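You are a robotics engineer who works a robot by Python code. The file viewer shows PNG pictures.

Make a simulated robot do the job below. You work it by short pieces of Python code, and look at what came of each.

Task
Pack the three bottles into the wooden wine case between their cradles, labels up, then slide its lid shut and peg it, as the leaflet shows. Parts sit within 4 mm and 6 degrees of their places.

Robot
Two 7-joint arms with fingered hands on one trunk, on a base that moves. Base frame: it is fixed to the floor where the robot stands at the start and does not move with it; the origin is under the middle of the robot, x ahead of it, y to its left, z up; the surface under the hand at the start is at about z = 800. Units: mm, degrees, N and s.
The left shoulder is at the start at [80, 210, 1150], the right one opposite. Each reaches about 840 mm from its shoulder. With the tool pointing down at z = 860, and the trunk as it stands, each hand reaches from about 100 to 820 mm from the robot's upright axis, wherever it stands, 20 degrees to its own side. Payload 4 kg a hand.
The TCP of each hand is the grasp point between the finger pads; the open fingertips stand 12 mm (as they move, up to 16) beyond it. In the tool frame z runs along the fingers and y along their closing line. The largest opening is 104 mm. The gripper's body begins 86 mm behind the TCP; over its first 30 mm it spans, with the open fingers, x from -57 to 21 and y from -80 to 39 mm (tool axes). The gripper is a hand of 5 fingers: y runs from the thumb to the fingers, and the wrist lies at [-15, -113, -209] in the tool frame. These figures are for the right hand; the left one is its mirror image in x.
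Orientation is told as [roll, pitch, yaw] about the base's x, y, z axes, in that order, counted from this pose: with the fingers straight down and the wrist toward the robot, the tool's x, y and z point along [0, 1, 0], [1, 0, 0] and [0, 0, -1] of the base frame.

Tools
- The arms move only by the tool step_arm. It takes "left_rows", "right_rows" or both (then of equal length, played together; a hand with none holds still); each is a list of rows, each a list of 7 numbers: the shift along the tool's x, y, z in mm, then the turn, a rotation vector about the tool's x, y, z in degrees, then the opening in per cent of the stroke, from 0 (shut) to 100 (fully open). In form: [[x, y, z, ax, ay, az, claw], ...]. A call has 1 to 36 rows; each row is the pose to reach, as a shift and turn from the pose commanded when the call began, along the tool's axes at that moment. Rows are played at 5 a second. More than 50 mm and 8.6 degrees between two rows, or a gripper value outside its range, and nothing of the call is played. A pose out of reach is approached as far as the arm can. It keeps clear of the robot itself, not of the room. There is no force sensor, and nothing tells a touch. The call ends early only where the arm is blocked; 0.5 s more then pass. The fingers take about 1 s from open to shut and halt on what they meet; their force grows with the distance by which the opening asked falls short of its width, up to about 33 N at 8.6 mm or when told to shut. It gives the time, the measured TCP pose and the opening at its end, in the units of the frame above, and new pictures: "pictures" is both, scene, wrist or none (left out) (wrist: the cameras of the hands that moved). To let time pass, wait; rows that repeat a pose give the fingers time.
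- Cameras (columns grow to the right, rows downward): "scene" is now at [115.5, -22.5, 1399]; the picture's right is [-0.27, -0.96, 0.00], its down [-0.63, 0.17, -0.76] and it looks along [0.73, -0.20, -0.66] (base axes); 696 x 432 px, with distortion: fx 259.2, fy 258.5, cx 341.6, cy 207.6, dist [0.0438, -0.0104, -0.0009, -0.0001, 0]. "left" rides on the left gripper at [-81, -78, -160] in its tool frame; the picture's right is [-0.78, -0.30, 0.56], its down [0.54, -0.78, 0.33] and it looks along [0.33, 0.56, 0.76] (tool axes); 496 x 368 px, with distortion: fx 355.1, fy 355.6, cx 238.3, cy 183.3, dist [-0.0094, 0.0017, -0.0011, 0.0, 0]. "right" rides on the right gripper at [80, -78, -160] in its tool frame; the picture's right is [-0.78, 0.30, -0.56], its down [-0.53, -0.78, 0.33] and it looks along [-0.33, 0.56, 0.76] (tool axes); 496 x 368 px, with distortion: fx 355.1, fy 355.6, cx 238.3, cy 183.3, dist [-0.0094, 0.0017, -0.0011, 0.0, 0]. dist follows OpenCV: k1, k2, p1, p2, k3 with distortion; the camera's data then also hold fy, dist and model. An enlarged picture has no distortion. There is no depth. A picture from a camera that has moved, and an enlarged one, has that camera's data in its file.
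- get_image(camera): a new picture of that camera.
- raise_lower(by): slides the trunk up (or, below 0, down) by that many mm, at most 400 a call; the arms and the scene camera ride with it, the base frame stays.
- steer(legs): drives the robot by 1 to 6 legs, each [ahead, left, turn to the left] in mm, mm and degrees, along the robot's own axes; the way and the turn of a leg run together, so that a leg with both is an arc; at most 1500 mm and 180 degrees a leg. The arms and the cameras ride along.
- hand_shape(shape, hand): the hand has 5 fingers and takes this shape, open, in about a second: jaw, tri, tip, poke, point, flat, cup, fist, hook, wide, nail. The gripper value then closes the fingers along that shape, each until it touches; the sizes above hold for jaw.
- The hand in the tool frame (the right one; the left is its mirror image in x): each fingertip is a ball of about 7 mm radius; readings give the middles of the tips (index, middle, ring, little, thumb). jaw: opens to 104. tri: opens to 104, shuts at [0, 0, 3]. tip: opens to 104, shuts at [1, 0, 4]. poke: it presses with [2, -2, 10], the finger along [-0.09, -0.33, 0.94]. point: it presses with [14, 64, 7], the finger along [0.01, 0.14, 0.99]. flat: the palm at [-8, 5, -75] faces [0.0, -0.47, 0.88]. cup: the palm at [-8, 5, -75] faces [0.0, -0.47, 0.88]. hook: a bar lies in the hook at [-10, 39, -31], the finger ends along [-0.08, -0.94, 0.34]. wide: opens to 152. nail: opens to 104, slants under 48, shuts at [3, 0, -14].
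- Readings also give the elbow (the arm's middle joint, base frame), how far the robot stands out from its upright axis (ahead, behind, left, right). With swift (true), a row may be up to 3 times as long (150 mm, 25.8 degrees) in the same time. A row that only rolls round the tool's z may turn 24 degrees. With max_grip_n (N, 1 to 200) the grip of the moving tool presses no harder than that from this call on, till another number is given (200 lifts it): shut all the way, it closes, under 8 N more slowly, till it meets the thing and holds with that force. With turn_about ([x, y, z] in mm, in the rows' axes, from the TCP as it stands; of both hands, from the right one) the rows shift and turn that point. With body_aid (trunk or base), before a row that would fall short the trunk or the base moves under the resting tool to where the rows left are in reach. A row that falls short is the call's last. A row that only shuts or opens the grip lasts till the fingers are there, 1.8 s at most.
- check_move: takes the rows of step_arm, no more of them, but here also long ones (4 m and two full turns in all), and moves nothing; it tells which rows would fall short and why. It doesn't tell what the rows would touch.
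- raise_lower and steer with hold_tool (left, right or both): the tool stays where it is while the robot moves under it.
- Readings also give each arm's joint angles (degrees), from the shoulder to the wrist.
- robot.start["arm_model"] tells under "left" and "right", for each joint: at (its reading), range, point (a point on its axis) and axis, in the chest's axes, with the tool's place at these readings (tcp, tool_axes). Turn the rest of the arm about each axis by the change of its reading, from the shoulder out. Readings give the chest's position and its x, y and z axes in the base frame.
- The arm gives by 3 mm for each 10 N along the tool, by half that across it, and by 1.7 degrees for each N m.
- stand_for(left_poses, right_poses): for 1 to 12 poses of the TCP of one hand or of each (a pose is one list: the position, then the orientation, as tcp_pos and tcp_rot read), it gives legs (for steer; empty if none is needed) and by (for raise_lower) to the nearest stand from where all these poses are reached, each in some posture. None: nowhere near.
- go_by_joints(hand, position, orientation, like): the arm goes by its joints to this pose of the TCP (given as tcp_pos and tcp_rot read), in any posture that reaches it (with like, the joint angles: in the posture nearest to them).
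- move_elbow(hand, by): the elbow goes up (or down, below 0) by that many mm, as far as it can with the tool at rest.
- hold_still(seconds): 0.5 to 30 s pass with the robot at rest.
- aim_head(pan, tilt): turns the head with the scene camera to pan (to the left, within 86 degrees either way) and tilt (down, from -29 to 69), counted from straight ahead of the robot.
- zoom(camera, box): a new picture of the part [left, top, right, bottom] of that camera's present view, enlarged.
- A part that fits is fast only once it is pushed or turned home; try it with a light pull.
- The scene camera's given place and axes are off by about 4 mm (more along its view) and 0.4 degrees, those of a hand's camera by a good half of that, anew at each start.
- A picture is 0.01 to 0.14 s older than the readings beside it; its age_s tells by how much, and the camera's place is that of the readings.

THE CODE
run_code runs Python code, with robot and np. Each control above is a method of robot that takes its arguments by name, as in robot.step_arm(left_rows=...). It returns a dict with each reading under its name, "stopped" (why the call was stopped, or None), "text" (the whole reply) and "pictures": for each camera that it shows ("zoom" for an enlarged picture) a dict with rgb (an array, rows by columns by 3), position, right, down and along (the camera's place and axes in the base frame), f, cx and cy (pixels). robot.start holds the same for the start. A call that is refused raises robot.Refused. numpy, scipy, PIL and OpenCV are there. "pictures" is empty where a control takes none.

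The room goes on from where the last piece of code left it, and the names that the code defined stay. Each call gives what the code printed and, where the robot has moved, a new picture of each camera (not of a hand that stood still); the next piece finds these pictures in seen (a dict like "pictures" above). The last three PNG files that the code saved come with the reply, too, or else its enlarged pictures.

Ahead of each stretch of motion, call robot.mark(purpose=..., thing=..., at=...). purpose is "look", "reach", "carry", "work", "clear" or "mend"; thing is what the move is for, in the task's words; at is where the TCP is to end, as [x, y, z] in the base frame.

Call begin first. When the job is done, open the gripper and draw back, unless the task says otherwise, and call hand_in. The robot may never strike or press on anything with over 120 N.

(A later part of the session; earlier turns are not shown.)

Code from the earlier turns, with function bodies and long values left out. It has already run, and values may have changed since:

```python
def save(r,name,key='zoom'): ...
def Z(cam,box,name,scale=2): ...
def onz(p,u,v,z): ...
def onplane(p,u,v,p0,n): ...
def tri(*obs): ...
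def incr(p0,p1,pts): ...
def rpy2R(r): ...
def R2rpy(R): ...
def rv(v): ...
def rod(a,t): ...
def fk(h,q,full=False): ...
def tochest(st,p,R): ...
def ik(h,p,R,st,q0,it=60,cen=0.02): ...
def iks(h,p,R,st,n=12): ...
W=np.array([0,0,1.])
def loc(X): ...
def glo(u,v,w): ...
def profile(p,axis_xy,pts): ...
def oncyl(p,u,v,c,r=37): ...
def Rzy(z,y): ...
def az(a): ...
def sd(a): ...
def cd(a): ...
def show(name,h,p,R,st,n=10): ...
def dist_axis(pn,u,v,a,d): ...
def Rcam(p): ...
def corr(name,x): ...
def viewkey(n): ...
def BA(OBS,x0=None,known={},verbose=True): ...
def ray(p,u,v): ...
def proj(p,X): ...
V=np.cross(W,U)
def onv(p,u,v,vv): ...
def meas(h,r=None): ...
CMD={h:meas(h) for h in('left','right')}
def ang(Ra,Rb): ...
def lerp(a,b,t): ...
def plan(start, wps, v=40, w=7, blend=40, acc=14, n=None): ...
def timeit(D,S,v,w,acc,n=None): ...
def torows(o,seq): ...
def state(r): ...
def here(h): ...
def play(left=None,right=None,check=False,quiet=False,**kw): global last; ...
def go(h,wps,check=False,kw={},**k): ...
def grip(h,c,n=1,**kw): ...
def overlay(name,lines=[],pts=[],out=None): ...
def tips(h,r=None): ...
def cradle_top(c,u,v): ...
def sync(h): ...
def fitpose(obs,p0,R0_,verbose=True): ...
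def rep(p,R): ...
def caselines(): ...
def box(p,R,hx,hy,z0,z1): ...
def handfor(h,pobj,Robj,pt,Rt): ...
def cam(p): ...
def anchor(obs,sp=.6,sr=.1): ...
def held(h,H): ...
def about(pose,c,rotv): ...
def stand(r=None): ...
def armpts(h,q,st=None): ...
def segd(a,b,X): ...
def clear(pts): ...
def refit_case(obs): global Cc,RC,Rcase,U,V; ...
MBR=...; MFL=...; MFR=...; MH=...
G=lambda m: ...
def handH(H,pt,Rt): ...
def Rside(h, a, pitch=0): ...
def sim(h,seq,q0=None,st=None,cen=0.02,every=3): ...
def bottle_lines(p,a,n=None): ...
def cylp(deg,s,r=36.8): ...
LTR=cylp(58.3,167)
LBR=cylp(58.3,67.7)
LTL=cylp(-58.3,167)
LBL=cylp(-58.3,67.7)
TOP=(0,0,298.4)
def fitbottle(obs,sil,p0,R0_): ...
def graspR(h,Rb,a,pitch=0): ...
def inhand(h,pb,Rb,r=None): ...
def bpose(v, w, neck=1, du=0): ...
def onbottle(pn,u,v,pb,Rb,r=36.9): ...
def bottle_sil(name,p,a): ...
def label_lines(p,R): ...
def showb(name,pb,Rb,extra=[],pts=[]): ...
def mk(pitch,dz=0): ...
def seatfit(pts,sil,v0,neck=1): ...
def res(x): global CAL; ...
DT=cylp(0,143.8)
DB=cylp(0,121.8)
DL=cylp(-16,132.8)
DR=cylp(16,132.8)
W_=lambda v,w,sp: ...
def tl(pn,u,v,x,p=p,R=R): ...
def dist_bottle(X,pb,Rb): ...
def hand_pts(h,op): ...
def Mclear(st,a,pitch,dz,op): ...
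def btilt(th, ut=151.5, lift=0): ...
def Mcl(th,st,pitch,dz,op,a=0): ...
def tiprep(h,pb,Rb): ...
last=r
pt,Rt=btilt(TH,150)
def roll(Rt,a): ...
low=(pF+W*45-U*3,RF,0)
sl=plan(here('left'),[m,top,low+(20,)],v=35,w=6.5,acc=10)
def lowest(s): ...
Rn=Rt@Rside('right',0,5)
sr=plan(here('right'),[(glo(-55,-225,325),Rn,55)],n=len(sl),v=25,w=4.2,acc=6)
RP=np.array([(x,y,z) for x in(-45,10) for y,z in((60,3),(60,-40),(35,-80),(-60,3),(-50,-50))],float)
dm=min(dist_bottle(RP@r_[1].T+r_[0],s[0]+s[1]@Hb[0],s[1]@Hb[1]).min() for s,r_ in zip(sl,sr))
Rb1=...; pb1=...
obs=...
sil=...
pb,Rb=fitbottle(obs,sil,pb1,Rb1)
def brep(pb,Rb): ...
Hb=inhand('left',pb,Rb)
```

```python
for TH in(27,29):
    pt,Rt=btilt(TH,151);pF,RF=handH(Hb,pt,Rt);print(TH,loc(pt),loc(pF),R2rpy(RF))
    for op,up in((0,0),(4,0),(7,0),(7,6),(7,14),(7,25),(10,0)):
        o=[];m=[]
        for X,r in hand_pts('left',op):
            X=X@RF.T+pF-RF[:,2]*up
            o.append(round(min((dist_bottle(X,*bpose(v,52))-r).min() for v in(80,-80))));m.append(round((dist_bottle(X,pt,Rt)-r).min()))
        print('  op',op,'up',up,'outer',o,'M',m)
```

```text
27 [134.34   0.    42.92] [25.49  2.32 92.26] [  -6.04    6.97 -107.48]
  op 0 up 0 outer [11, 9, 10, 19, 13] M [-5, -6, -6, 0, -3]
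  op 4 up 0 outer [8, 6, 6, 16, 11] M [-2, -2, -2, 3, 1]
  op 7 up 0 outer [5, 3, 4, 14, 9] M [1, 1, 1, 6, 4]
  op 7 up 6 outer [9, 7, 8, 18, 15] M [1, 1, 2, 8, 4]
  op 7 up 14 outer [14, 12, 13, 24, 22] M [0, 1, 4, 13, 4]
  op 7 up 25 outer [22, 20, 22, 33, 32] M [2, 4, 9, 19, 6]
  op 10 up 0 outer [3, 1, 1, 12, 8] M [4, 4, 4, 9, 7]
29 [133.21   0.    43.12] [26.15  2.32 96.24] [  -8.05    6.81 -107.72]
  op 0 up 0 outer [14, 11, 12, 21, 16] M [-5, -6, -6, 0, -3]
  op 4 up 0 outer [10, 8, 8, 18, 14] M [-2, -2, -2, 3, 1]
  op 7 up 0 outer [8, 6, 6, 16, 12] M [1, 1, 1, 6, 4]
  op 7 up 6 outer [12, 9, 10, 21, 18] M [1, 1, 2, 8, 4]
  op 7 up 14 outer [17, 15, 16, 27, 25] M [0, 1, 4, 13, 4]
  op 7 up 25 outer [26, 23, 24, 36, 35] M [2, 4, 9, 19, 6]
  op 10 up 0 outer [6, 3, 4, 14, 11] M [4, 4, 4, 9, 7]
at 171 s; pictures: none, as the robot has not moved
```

```python
TH=29;pt,Rt=btilt(TH,151);pF,RF=handH(Hb,pt,Rt)
err=meas('left')[0]-CMD['left'][0]
sl=plan(here('left'),[(pF-err+W*18,RF,0,14),(pF-err-W*0.5,RF,0,7)],v=14,acc=5,blend=8)
Rn=Rt@Rside('right',0,5);pn=pt+277*Rt[:,2]
errR=meas('right')[0]-CMD['right'][0]
preR=pn-Rn[:,2]*38-errR*.5
sr=plan(here('right'),[(pn-Rn[:,2]*105-V*45,Rn,55),(preR,Rn,52)],v=35,acc=12)
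print(len(sl),len(sr));sim('right',sr)
n=max(len(sl),len(sr));sl2=sl+[sl[-1]]*(n-len(sl))
print(min(dist_bottle(RP@r_[1].T+r_[0],s[0]+s[1]@Hb[0],s[1]@Hb[1]).min() for s,r_ in zip(sl2,sr)))
camL=pF+RF@np.array([-81,-78,-160]);print('left cam in right tool frame at grasp',Rn.T@(camL-pn),'left index side',Rn.T@(pF+RF@np.array([-24,0,-100])-pn))
```

```text
6 10
0 [ 21.  80. -55.  84. 111. -97. -13.] e0 elb [ 503. -694. 1142.] clr 435
3 [ 10.  82. -63.  79. 110. -87. -11.] e0 elb [ 533. -650. 1155.] clr 384
6 [ -5.  80. -65.  69. 102. -79. -11.] e0 elb [ 555. -576. 1141.] clr 319
9 [-10.  74. -66.  67.  96. -75. -10.] e0 elb [ 551. -548. 1113.] clr 272
47.28416860758695
left cam in right tool frame at grasp [ -36.     64.29 -121.81] left index side [-105.38   -8.96  -69.33]
at 171 s; pictures: none, as the robot has not moved
```

```python
sr=plan(here('right'),[(pn-Rn[:,2]*95-V*55,Rn,55),(pn-Rn[:,2]*32-V*5-errR*.5,Rn,52)],v=35,acc=12)
robot.mark(purpose='carry',thing='third bottle',at=pF.tolist())
play(left=sl,right=sr);print(last['left_fingertips'],last['right_fingertips'])
pb1,Rb1=held('left',Hb);brep(pb1,Rb1)
Z('left',[0,0,496,368],'l1');Z('scene',[230,140,340,260],'s1');Z('right',[100,100,360,360],'r1')
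for n in['s1','l1','r1']: showb(n,pb1,Rb1,caselines())
```

```text
!! ["left joints allow a turn about the tool's z of: [110.0, -40.0]", "right joints allow a turn about the tool's z of: [140.0, -60.0]"]
left p [ 731.6 -183.8  896.2] loc [25.28  1.79 95.7 ] rpy [-8.3, 6.6, -107.9] w 52.5 | err [ 0.66  0.3  -0.42] [-0.12, 0.3, -0.15] 
   q [48.4, 65.6, -75.9, 74.1, 93.7, -93.3, -68.7] elb [561.7, 66.6, 1075.7]
right p [ 612.9 -164.  1005.1] loc [-94.85  -5.41 204.6 ] rpy [24.1, -0.1, 76.9] w 54.9 | err [ 2.48 -0.25 -2.75] [0.12, 0.07, -0.2] 
   q [-10.6, 70.1, -61.4, 69.0, 91.1, -77.1, -10.2] elb [540.7, -545.4, 1093.5]
t 173.0 stopped None chest [234.5, -297.3, 1204.8]
[[-7.4, 37.0, 3.9], [10.1, 40.3, 3.7], [27.5, 42.0, 0.4], [42.1, 37.2, -12.2], [-0.3, -37.6, 2.5]] [[8.3, 34.8, 4.2], [-9.6, 33.9, 4.1], [-25.4, -7.2, -56.0], [-36.1, -8.2, -62.6], [0.6, -36.0, 3.5]]
base [132.09  -0.98  42.1 ] top [-128.23    0.19  187.97] tilt 29.3 roll 0.1
at 173 s; pictures: scene, right, left, s1.png, l1.png, r1.png
```

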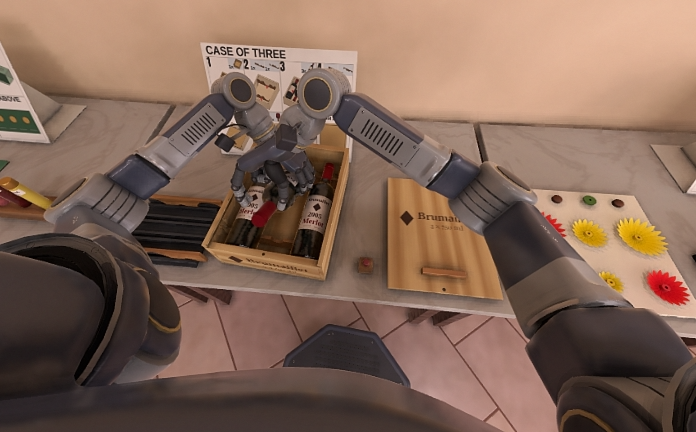

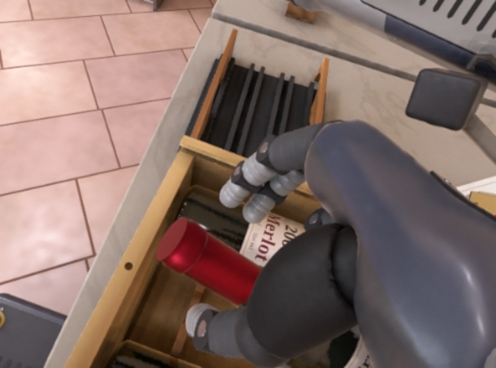

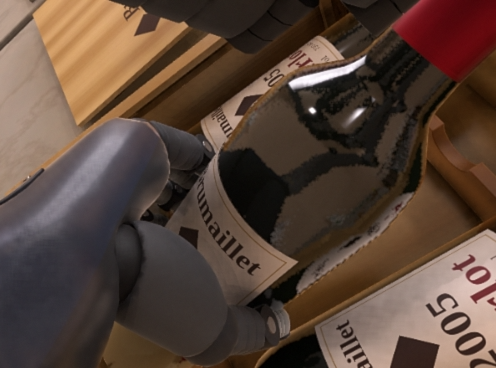

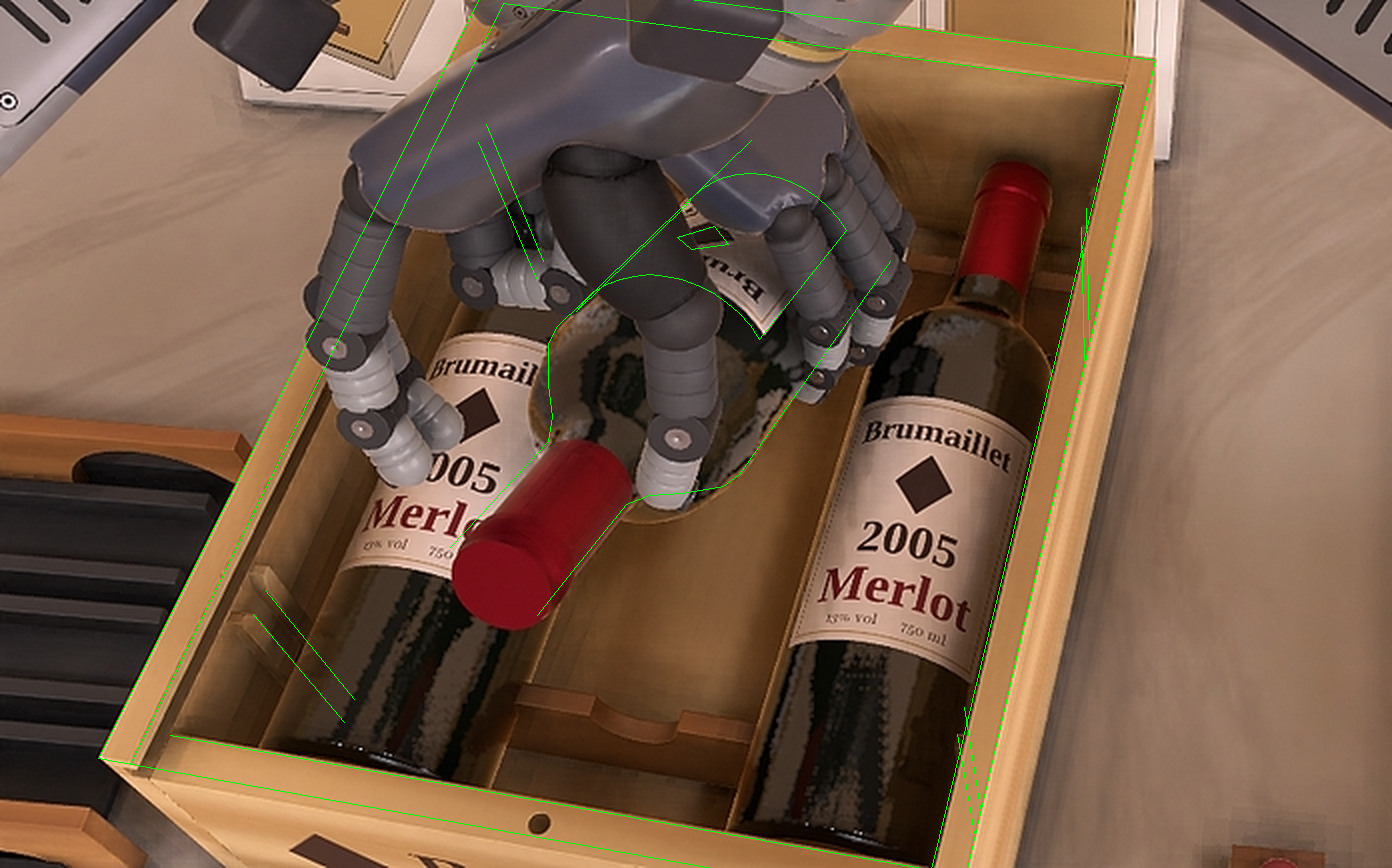

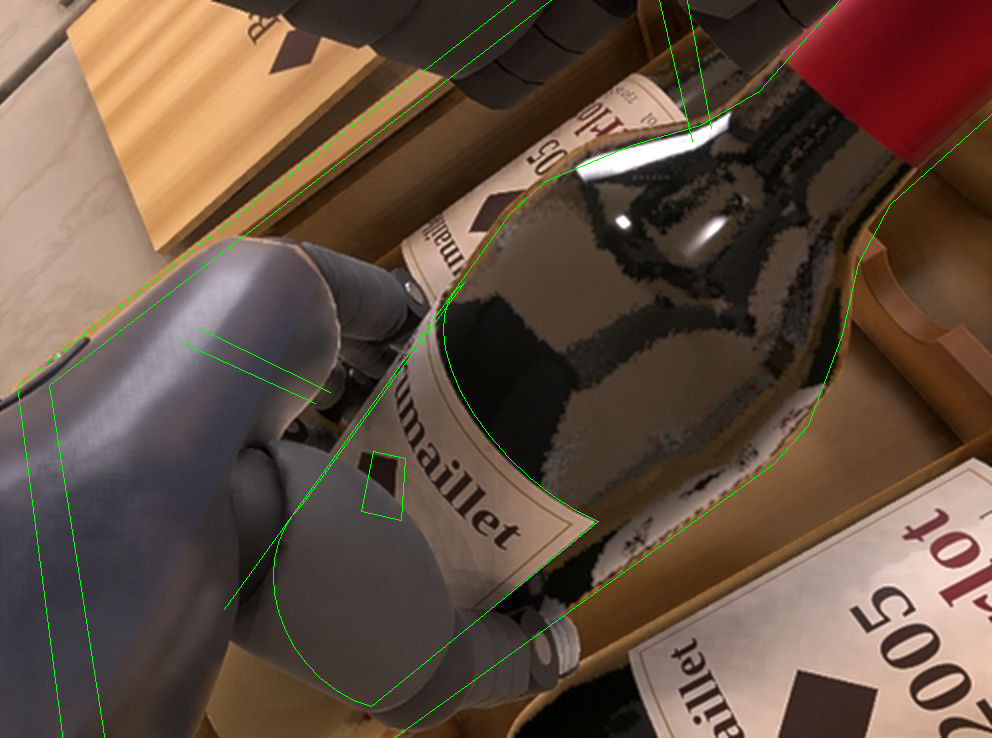

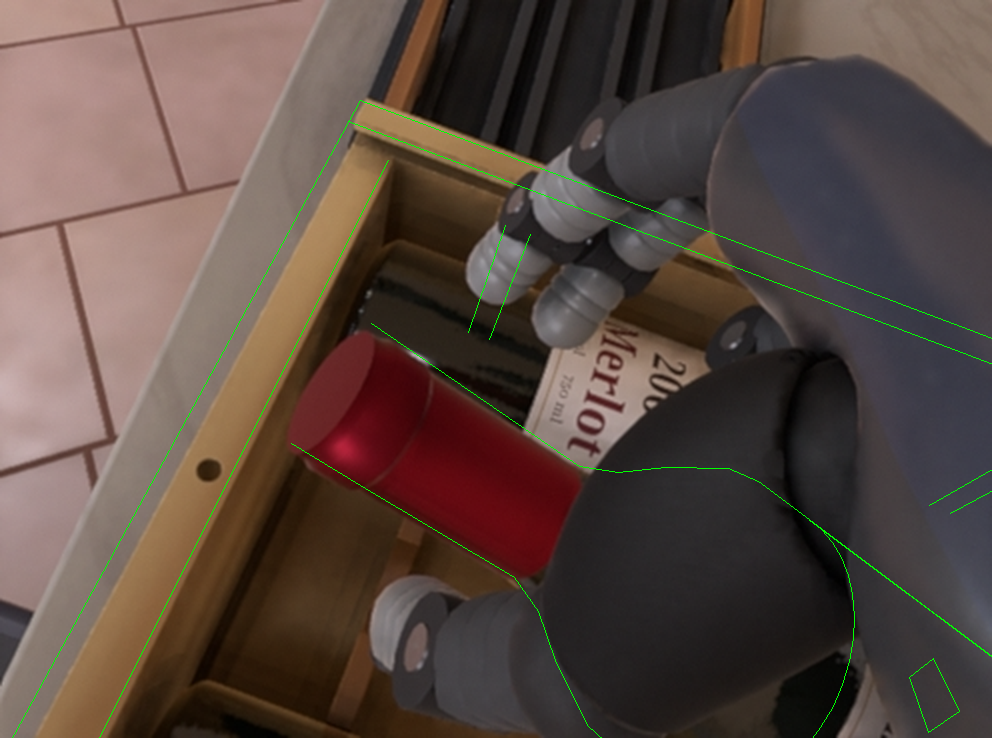

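```python
obs=[(TOP,'s1',505,584),(TOP,'r1',333,391),(LTR,'l1',596,525),(DT,'l1',397,460),(LTL,'s1',764,335)]
sil=[(36.8,'l1',345,435),(36.8,'l1',420,326),(36.8,'l1',640,562),(36.8,'l1',740,488),(14.4,'l1',802,38),(14.4,'l1',960,130),
(14.4,'r1',380,500),(14.4,'r1',500,570),(14.4,'r1',445,382),(14.4,'r1',570,466),(14.4,'s1',490,520),(14.4,'s1',545,457),(14.4,'s1',575,573),(14.4,'s1',622,510)]
pb,Rb=fitbottle(obs,sil,pb1,Rb1);brep(pb,Rb)
pr,Rr=meas('right');errR=pr-CMD['right'][0]
Rn=Rb@Rside('right',0,5);pn=pb+276*Rb[:,2];print(loc(pn),Rr.T@(pn-pr),R2rpy(Rn))
pg=pn-errR-Rn[:,2]*1.0
robot.mark(purpose='reach',thing='third bottle',at=pg.tolist())
seq=plan(here('right'),[(pg,Rn,46)],v=18,acc=10)
seq+=[(pg,Rn,30),(pg,Rn,0),(pg,Rn,0),(pg,Rn,0)]
play(right=seq);print(last['right_fingertips'])
Z('scene',[230,140,340,260],'s1');Z('right',[150,150,410,360],'r1');
showb('r1',pb,Rb,[[pb+Rb@cylp(a,298.4,14.6) for a in range(0,361,10)]],tips('right'));showb('s1',pb,Rb,[],tips('right'));inhand('right',pb,Rb);tiprep('right',pb,Rb)
```

```text
res [-4, 0, -2, 1, -5, -1, 1, 1, -2, 0, 1, 3, 2, 2, 0, -1, -2, -1, 0, -1, -4, -4, -1, -1]
base [135.26   0.02  44.11] top [-127.07   -1.17  186.32] tilt 28.5 roll 0.1
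[-107.38   -1.08  175.65] [-0.37  4.24 31.56] [23.46 -0.   77.36]
!! ["right joints allow a turn about the tool's z of: [140.0, -70.0]"]
left p [ 731.7 -183.7  896.2] loc [25.35  1.91 95.7 ] rpy [-8.4, 6.6, -107.9] w 52.5 | err [ 0.76  0.4  -0.42] [-0.09, 0.39, -0.14] 
   q [48.4, 65.6, -75.9, 74.0, 93.8, -93.3, -68.8] elb [561.7, 66.6, 1075.7]
right p [ 601.7 -158.7  978.4] loc [-106.95   -2.75  177.9 ] rpy [23.7, -0.2, 77.1] w 23.1 | err [ 2.14 -1.88 -1.41] [0.25, 0.19, -0.25] 
   q [-10.6, 66.5, -63.0, 70.8, 88.4, -74.4, -10.2] elb [532.9, -547.9, 1077.4]
t 175.6 stopped None chest [234.4, -297.3, 1204.8]
[[8.1, 19.1, 4.1], [-9.1, 18.9, 3.0], [-26.1, -7.2, -62.7], [-36.0, -7.3, -68.9], [0.1, -17.9, 1.7]]
axis crosses x=0 at [0.   1.66 2.2 ] s= 276.5 axis [0.997, -0.002, -0.083] label angle -0.3
tip ang 98.1 r 17.6 s 284.4
tip ang 89.8 r 17.2 s 267.3
tip ang -7.9 r 67.4 s 255.9
tip ang -7.3 r 74.4 s 246.6
tip ang -88.9 r 19.6 s 276.7
at 176 s; pictures: scene, right, r1.png, s1.png
```

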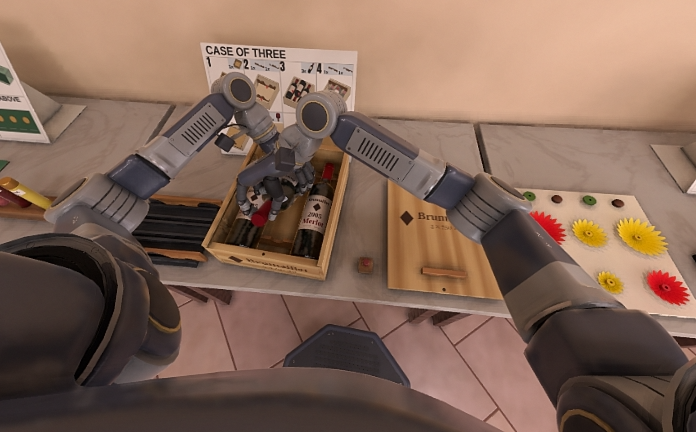

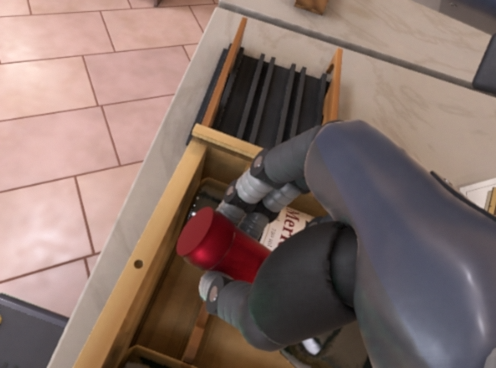

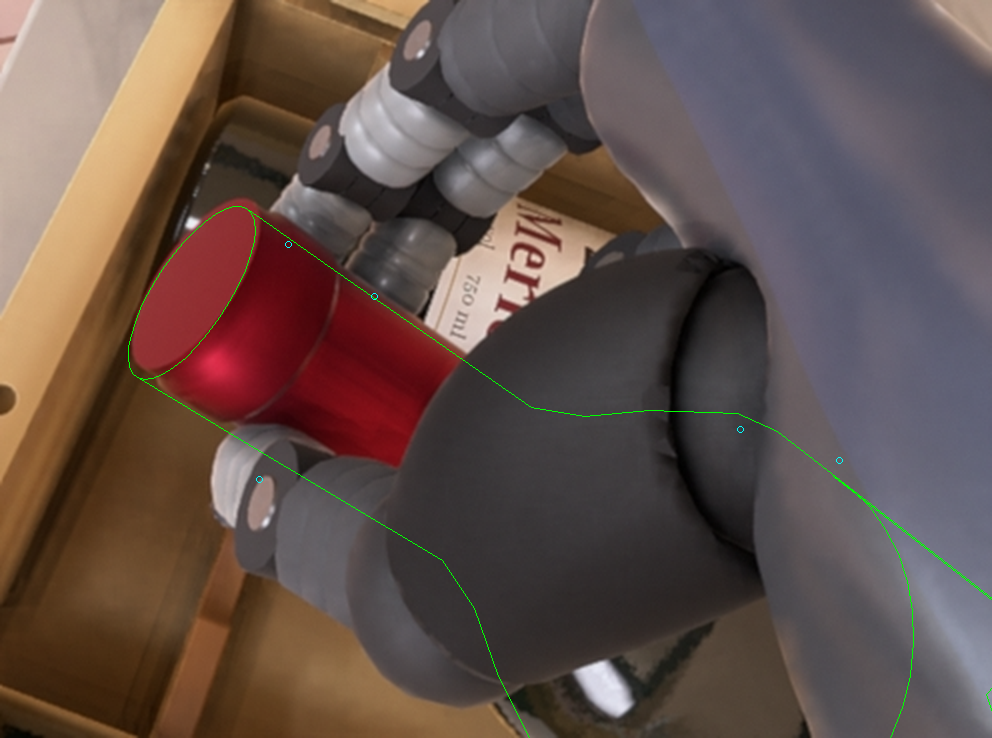

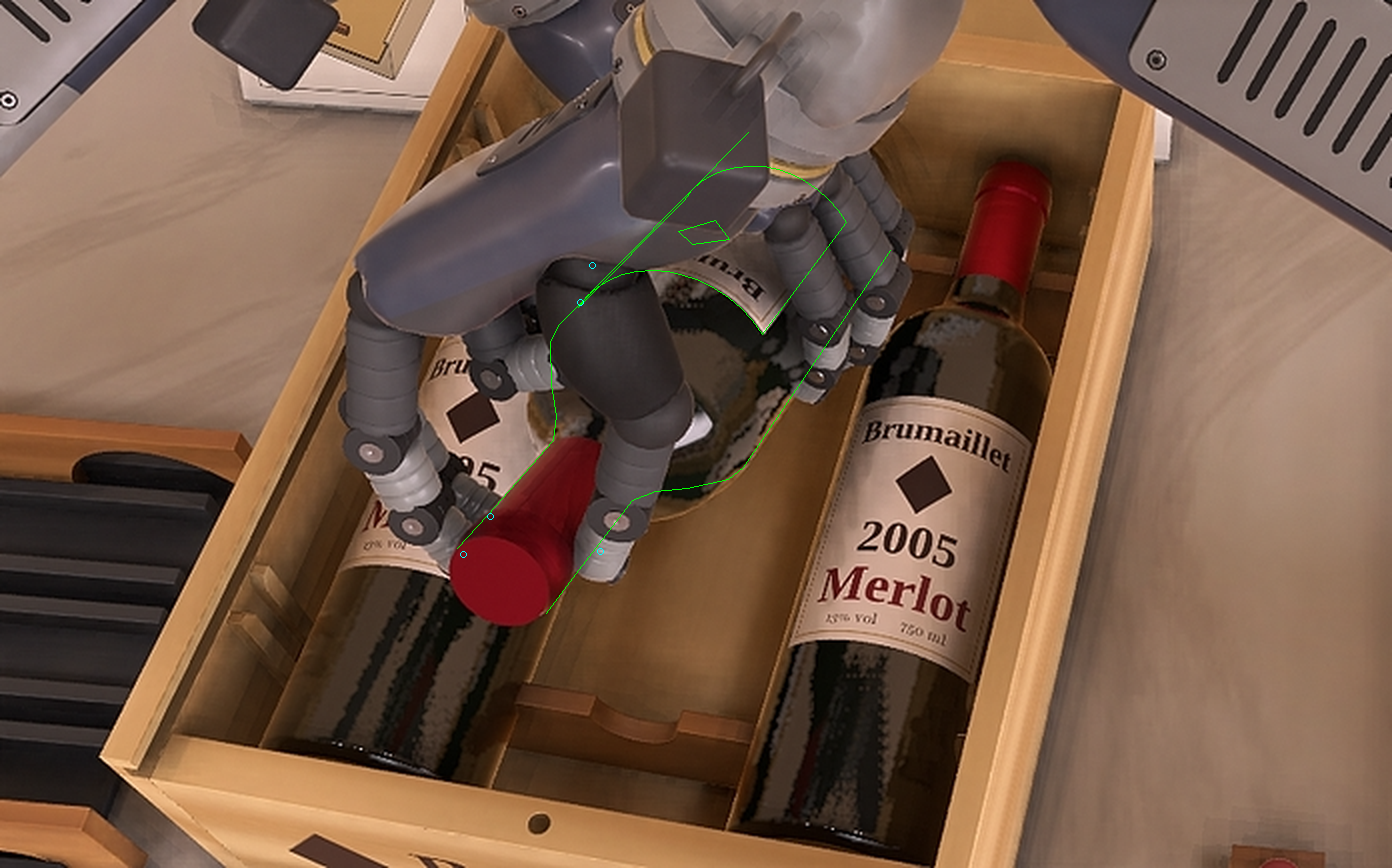

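```python
p,R=CMD['left'];p1=p-W*3.5;lab=Rb[:,0]
pe=p1+lab*60+W*65
robot.mark(purpose='clear',thing='third bottle',at=pe.tolist())
seq=[(p-W*1.5,R,0),(p1,R,0),(p1,R,50),(p1,R,66),(p1,R,79),(p1,R,79)]+plan((p1,R,79),[(p1+lab*45,R,79,16),(pe,R,79,30)],v=30,acc=8)
sim('left',seq[5:],every=3)
play(left=seq);print(last['right_fingertips'])
Z('left',[0,0,496,368],'l1');Z('scene',[230,140,350,260],'s1');Z('right',[150,150,410,360],'r1');
for n in['l1','s1','r1']: showb(n,pb,Rb,[[pb+Rb@cylp(a,s,r) for a in range(0,361,10)] for s,r in((0,36.7),(298.4,14.6))]+caselines())
```

```text
0 [ 49.  67. -79.  74.  96. -91. -69.] e0 elb [ 564.   71. 1084.] clr 189
3 [ 47.  74. -81.  71. 103. -90. -69.] e0 elb [ 581.   70. 1119.] clr 221
6 [ 45.  83. -79.  69. 110. -94. -66.] e0 elb [ 595.   67. 1163.] clr 266
8 [ 44.  85. -78.  68. 112. -96. -65.] e0 elb [ 597.   66. 1176.] clr 278
!! ["left joints allow a turn about the tool's z of: [70.0, -110.0]"]
left p [ 760.4 -188.2 1011.5] loc [ 54.33   3.94 211.  ] rpy [-8.2, 6.6, -108.0] w 85.4 | err [1.56 2.16 0.64] [-0.15, 0.21, -0.26] 
   q [42.6, 79.0, -67.4, 68.2, 102.6, -102.4, -63.7] elb [597.8, 54.0, 1142.4]
right p [ 601.3 -158.2  977.3] loc [-107.45   -2.35  176.8 ] rpy [23.6, -0.1, 77.0] w 23.0 | err [ 1.74 -1.38 -2.51] [0.13, 0.11, -0.36] 
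   q [-10.6, 66.4, -63.1, 70.7, 88.3, -74.3, -10.3] elb [531.4, -545.8, 1076.2]
t 179.3 stopped None chest [234.4, -297.7, 1205.2]
[[8.1, 19.1, 4.1], [-9.7, 20.0, 2.8], [-24.8, -4.7, -64.5], [-37.7, -4.9, -70.7], [0.1, -17.9, 1.7]]
at 179 s; pictures: scene, left, l1.png, s1.png, r1.png
```

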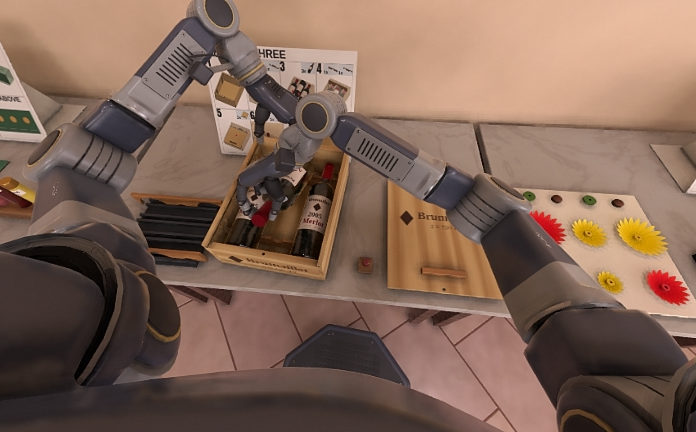

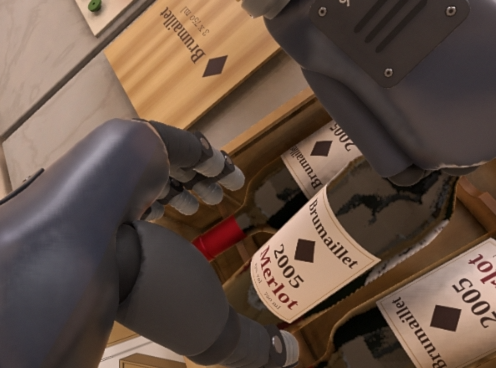

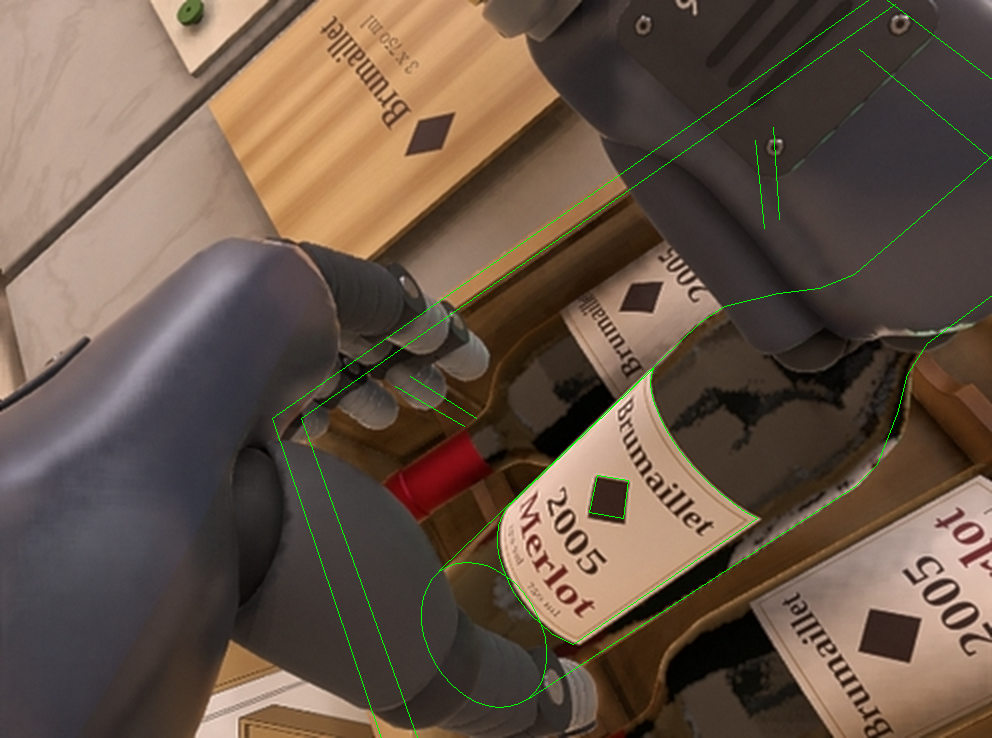

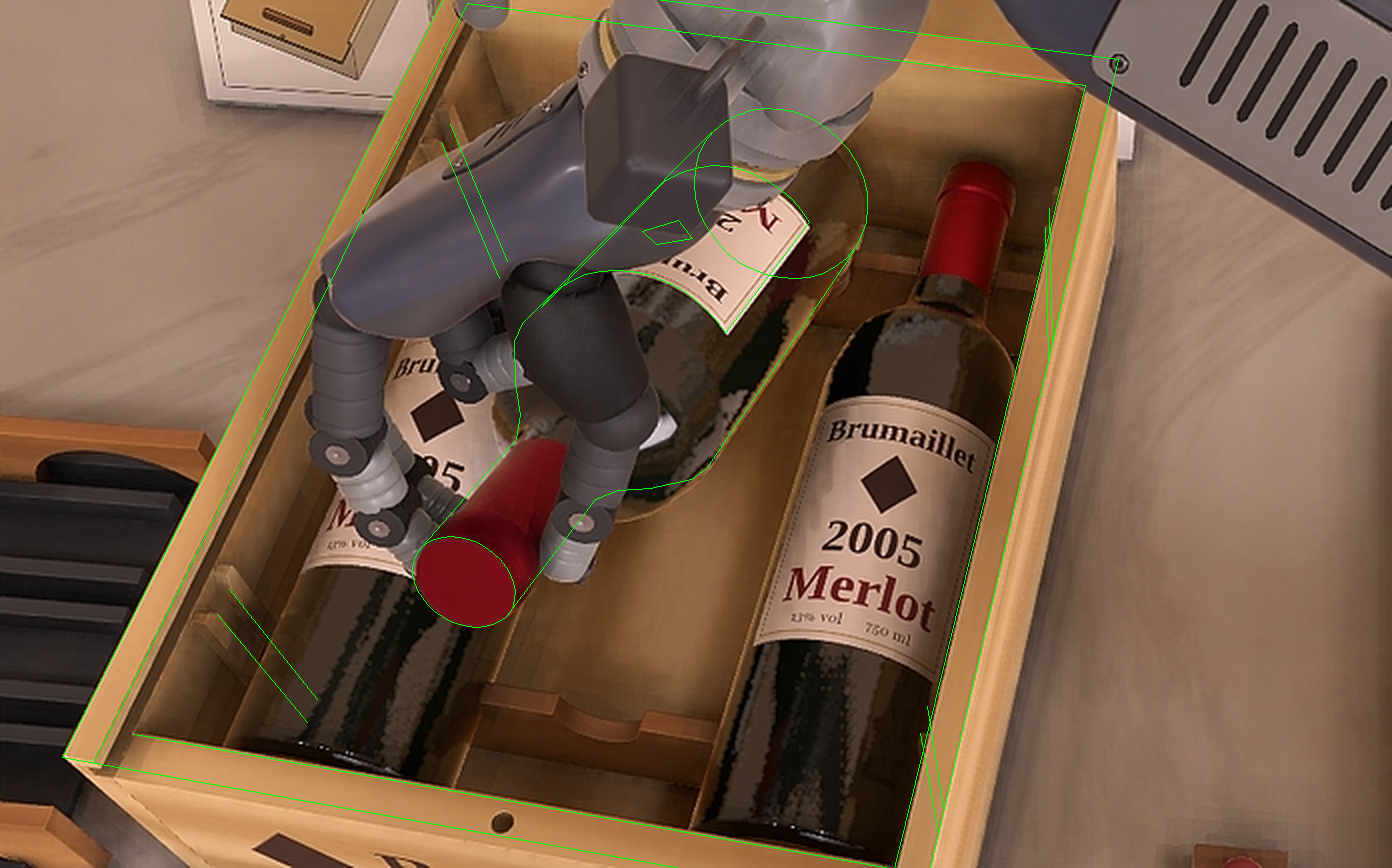

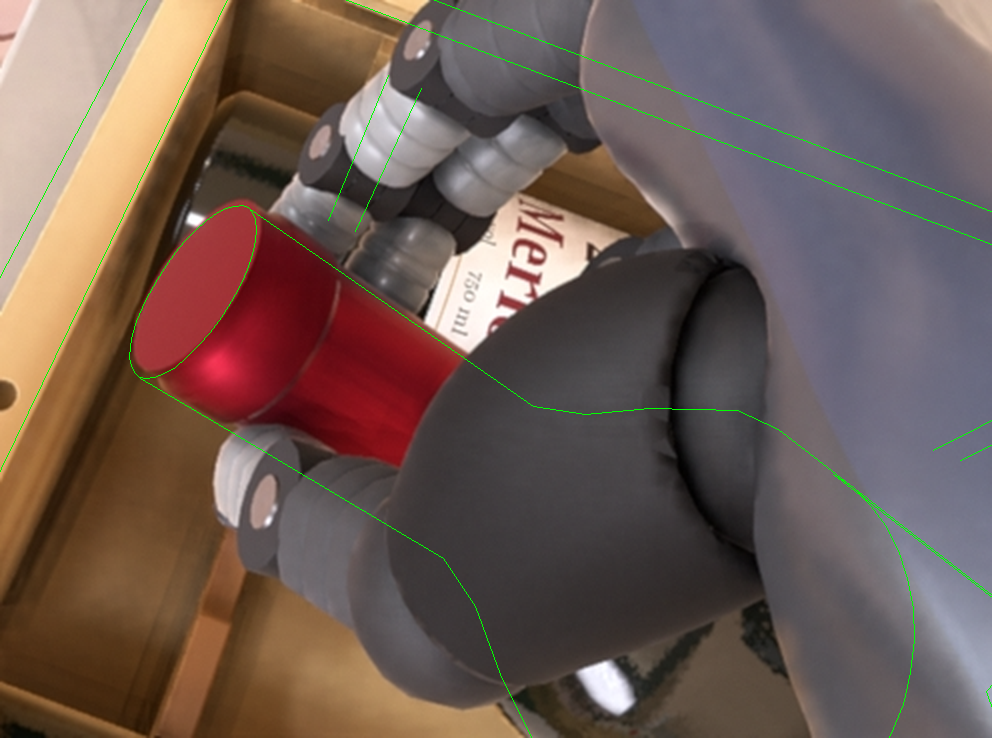

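```python
pr,Rr=meas('right');HR=(Rr.T@(pb-pr),Rr.T@Rb);errR=pr-CMD['right'][0];dR=Rr@CMD['right'][1].T
def rpose(th,ut,lift=0):
    p,R=handH(HR,*btilt(th,ut));return p-errR+W*lift,dR.T@R,0
wps=[rpose(23,151.8)+(16,),rpose(17,151.4)+(16,),rpose(12,151.2)+(12,),rpose(7,151)+(12,),rpose(2.5,150)+(8,)]
for w_ in wps: print(loc(w_[0]))
sr=plan(here('right'),wps,v=20,acc=5,blend=10);print(len(sr))
robot.mark(purpose='carry',thing='third bottle',at=wps[-1][0].tolist())
play(right=sr);print(last['right_fingertips'])
pb1,Rb1=held('right',HR);brep(pb1,Rb1)
Z('left',[0,0,496,368],'l1');Z('scene',[220,140,350,280],'s1');Z('right',[100,150,360,360],'r1');
for n in['l1','s1','r1']: showb(n,pb1,Rb1,[[pb1+Rb1@cylp(a,s,r) for a in range(0,361,10)] for s,r in((0,36.7),(298.4,14.6))]+caselines())
```

```text
[-118.79   -0.31  154.03]
[-125.58   -0.31  127.92]
[-128.8    -0.31  106.18]
[-129.91   -0.31   84.7 ]
[-129.91   -0.31   65.81]
11
!! ["right joints allow a turn about the tool's z of: [180.0, -110.0]"]
left p [ 760.2 -188.7 1010.5] loc [ 54.25   3.41 210.  ] rpy [-8.2, 6.6, -108.0] w 85.4 | err [ 1.36  1.66 -0.36] [-0.15, 0.21, -0.26] 
   q [42.4, 79.1, -67.4, 68.0, 102.7, -102.5, -63.7] elb [597.0, 50.5, 1139.3]
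right p [ 581.6 -150.1  864.1] loc [-128.46    1.15   63.6 ] rpy [-2.6, -0.1, 77.1] w 23.0 | err [ 1.74  1.09 -2.21] [-0.07, -0.09, -0.08] 
   q [-8.3, 57.5, -81.8, 85.4, 53.9, -57.2, 0.4] elb [511.0, -555.4, 1039.1]
t 182.0 stopped None chest [232.7, -297.8, 1204.3]
[[8.1, 19.1, 4.1], [-7.1, 19.4, 3.0], [-24.8, -4.7, -64.5], [-37.7, -4.9, -70.7], [1.0, -18.9, 1.9]]
base [147.89   3.73  51.7 ] top [-150.27    2.31   63.48] tilt 2.3 roll 0.2
at 182 s; pictures: scene, right, l1.png, s1.png, r1.png
```

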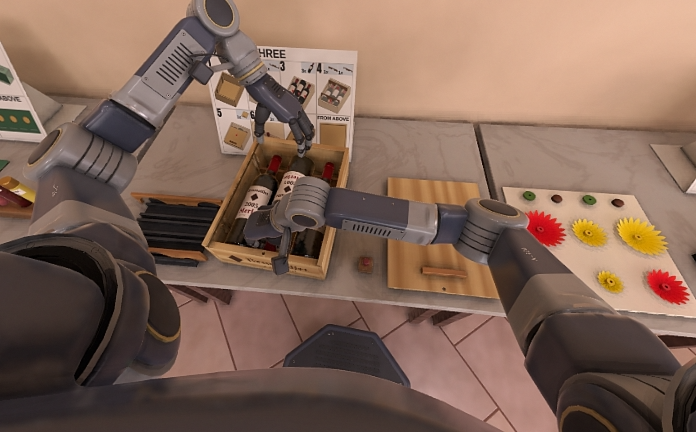

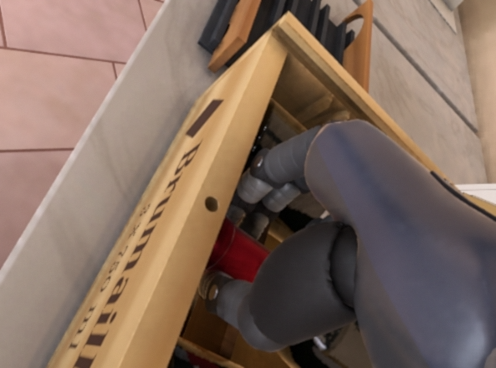

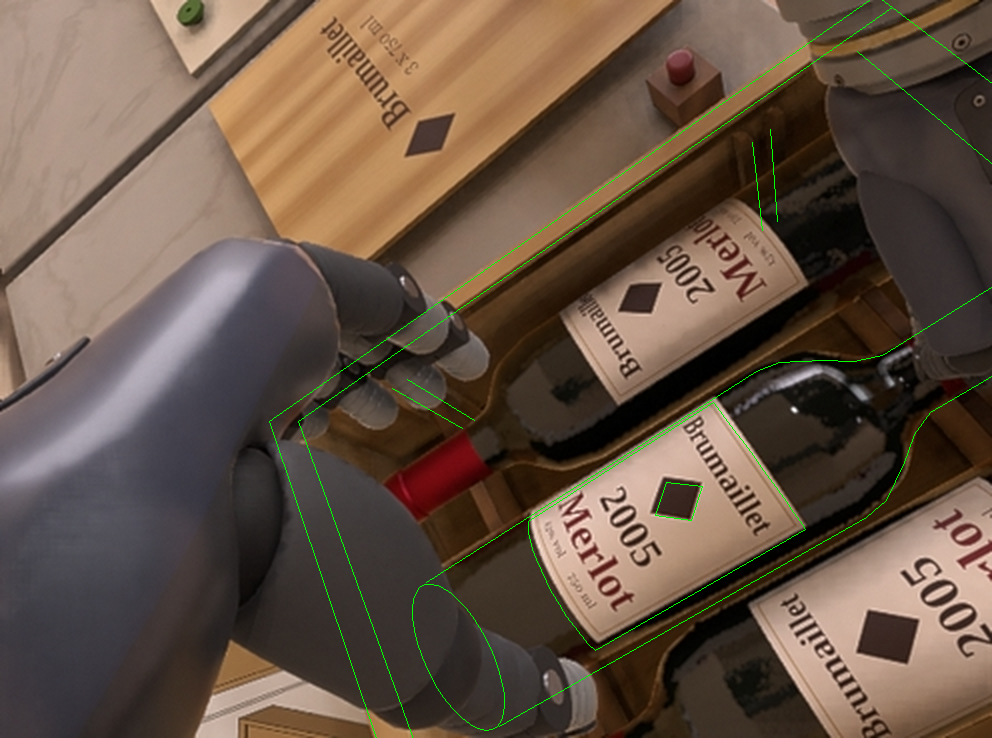

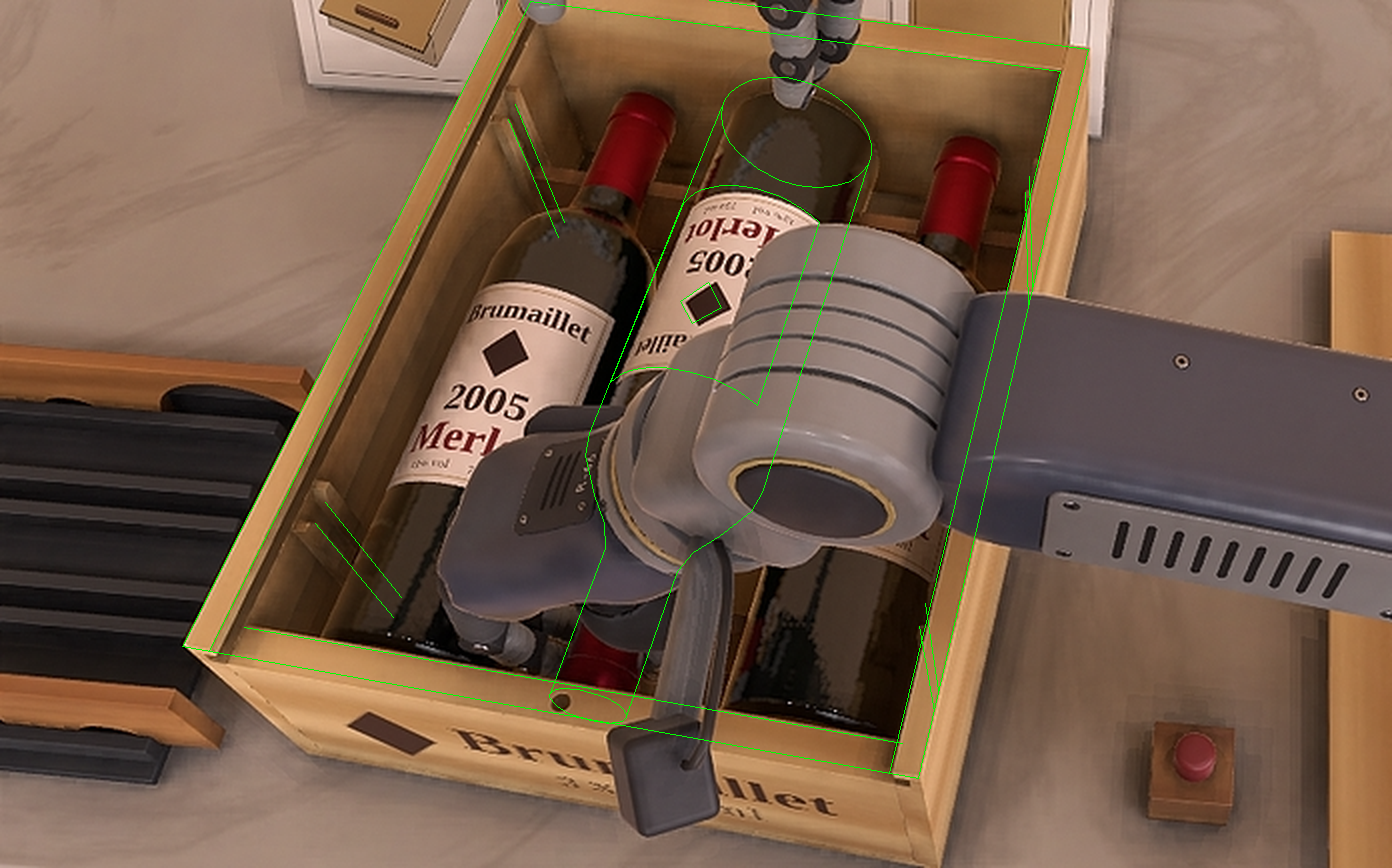

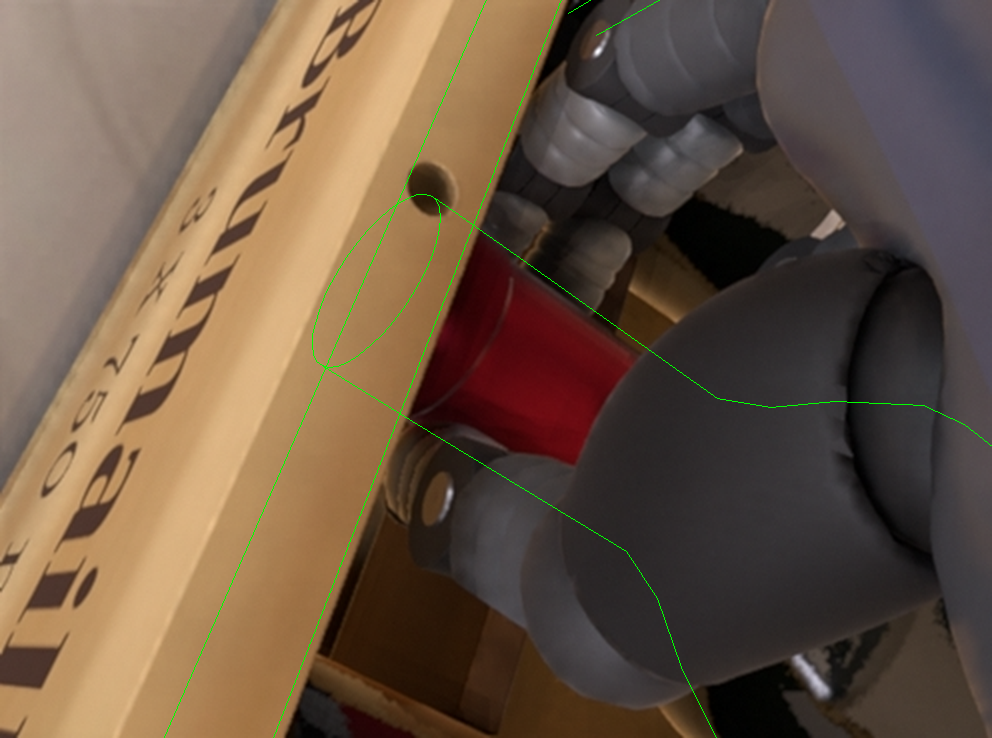

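```python
Z('left',[250,80,420,330],'l2');Z('scene',[235,150,335,235],'s2');
```

```text
at 182 s; pictures: l2.png, s2.png
```

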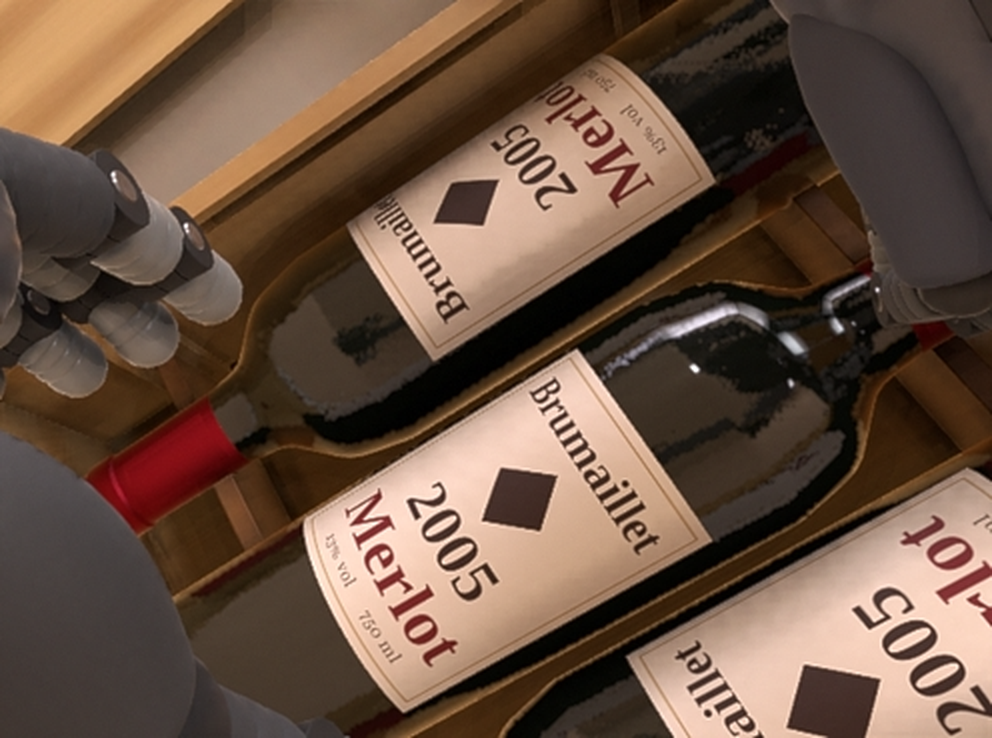

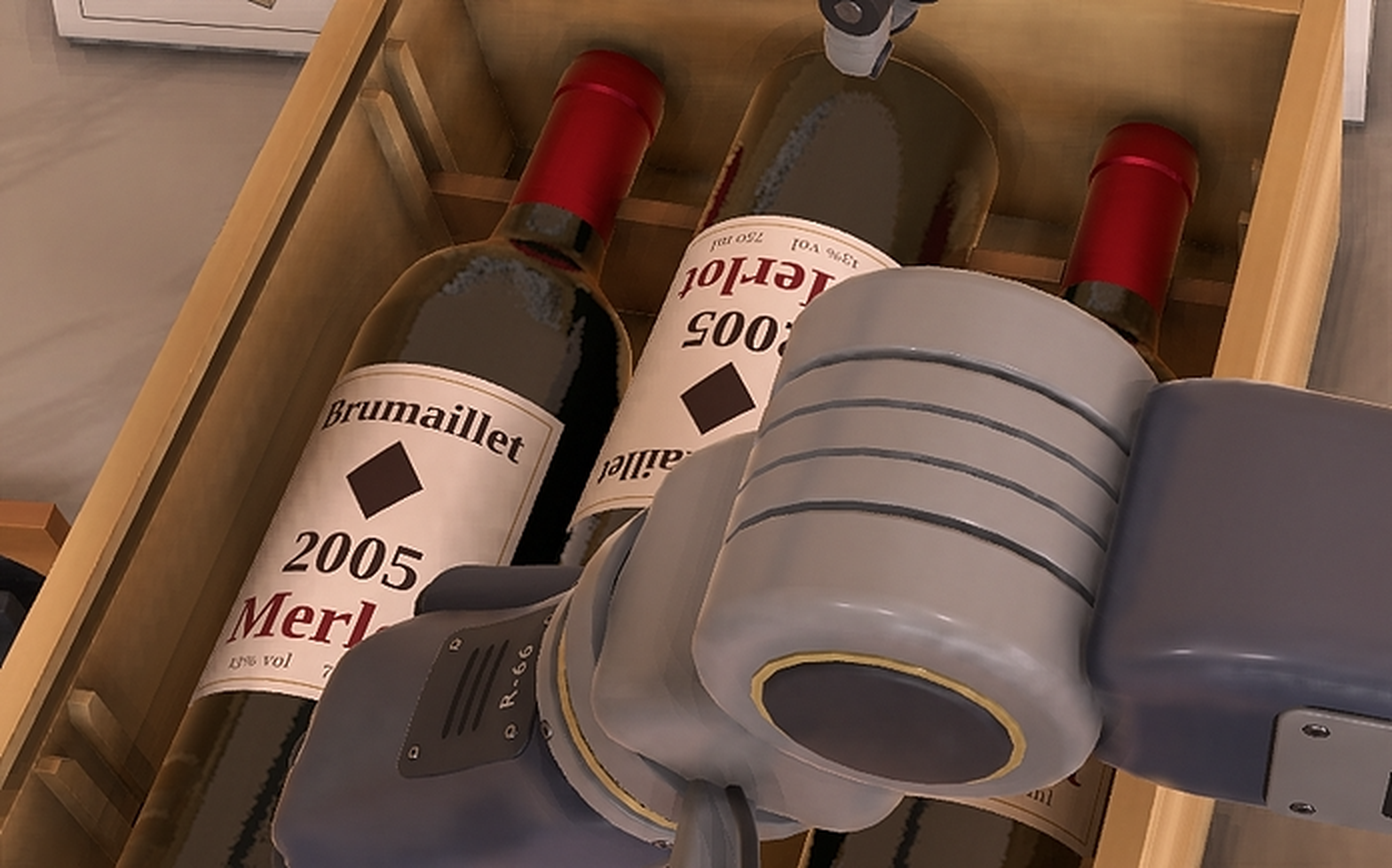

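```python
obs=[(DT,'l2',557,476),(DB,'l2',482,519),(DL,'l2',502,467),(DR,'l2',541,532),(LTR,'l2',712,540),(LBR,'l2',406,713),(DT,'s2',701,434),(DB,'s2',733,363),(DR,'s2',680,396),(DL,'s2',756,404)]
sil=[(36.8,'l2',320,506),(36.8,'l2',560,359),(36.8,'l2',600,645),(36.8,'l2',780,535),(36.8,'s2',690,247),(36.8,'s2',580,503),(36.8,'s2',980,245),(36.8,'s2',745,118)]
pb,Rb=fitbottle(obs,sil,pb1,Rb1);brep(pb,Rb)
obs=[(DT,'l2',435,222),(DB,'l2',499,180),(DL,'l2',482,226),(DR,'l2',453,183),(LTL,'l2',435,360),(LBL,'l2',716,180)]
sil=[(36.8,'l2',355,216),(36.8,'l2',590,59),(36.8,'l2',480,389),(36.8,'l2',700,254),(14.4,'l2',130,447),(14.4,'l2',205,398),(14.4,'l2',180,510),(14.4,'l2',245,465),(14.4,'s2',1088,190),(14.4,'s2',1065,280),(14.4,'s2',1188,215),(14.4,'s2',1165,305)]
pR_,RR_b=fitbottle(obs,sil,*bpose(-80,52));brep(pR_,RR_b)
showb('l2',pb,Rb,bottle_sil('l2',pR_,RR_b[:,2])+label_lines(pR_,RR_b));showb('s2',pb,Rb,bottle_sil('s2',pR_,RR_b[:,2])+caselines())
```

```text
res [-4, 1, 3, -1, -2, 0, -1, -1, -4, 0, -6, 1, 0, -1, -4, 5, -3, 2, -1, 6, 3, -2, 8, 0, 0, -5, 2, 3]
base [145.69  -0.47  43.53] top [-151.4     2.99   71.24] tilt 5.3 roll -0.1
res [0, 1, -4, 3, 1, 1, -3, 1, 2, -3, 1, -3, 3, 0, -3, 1, -1, -2, 2, -1, 0, 0, 1, 0]
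base [-150.43  -84.7    46.25] top [147.91 -80.77  50.17] tilt 0.8 roll -6.8
at 182 s; pictures: l2.png, s2.png
```

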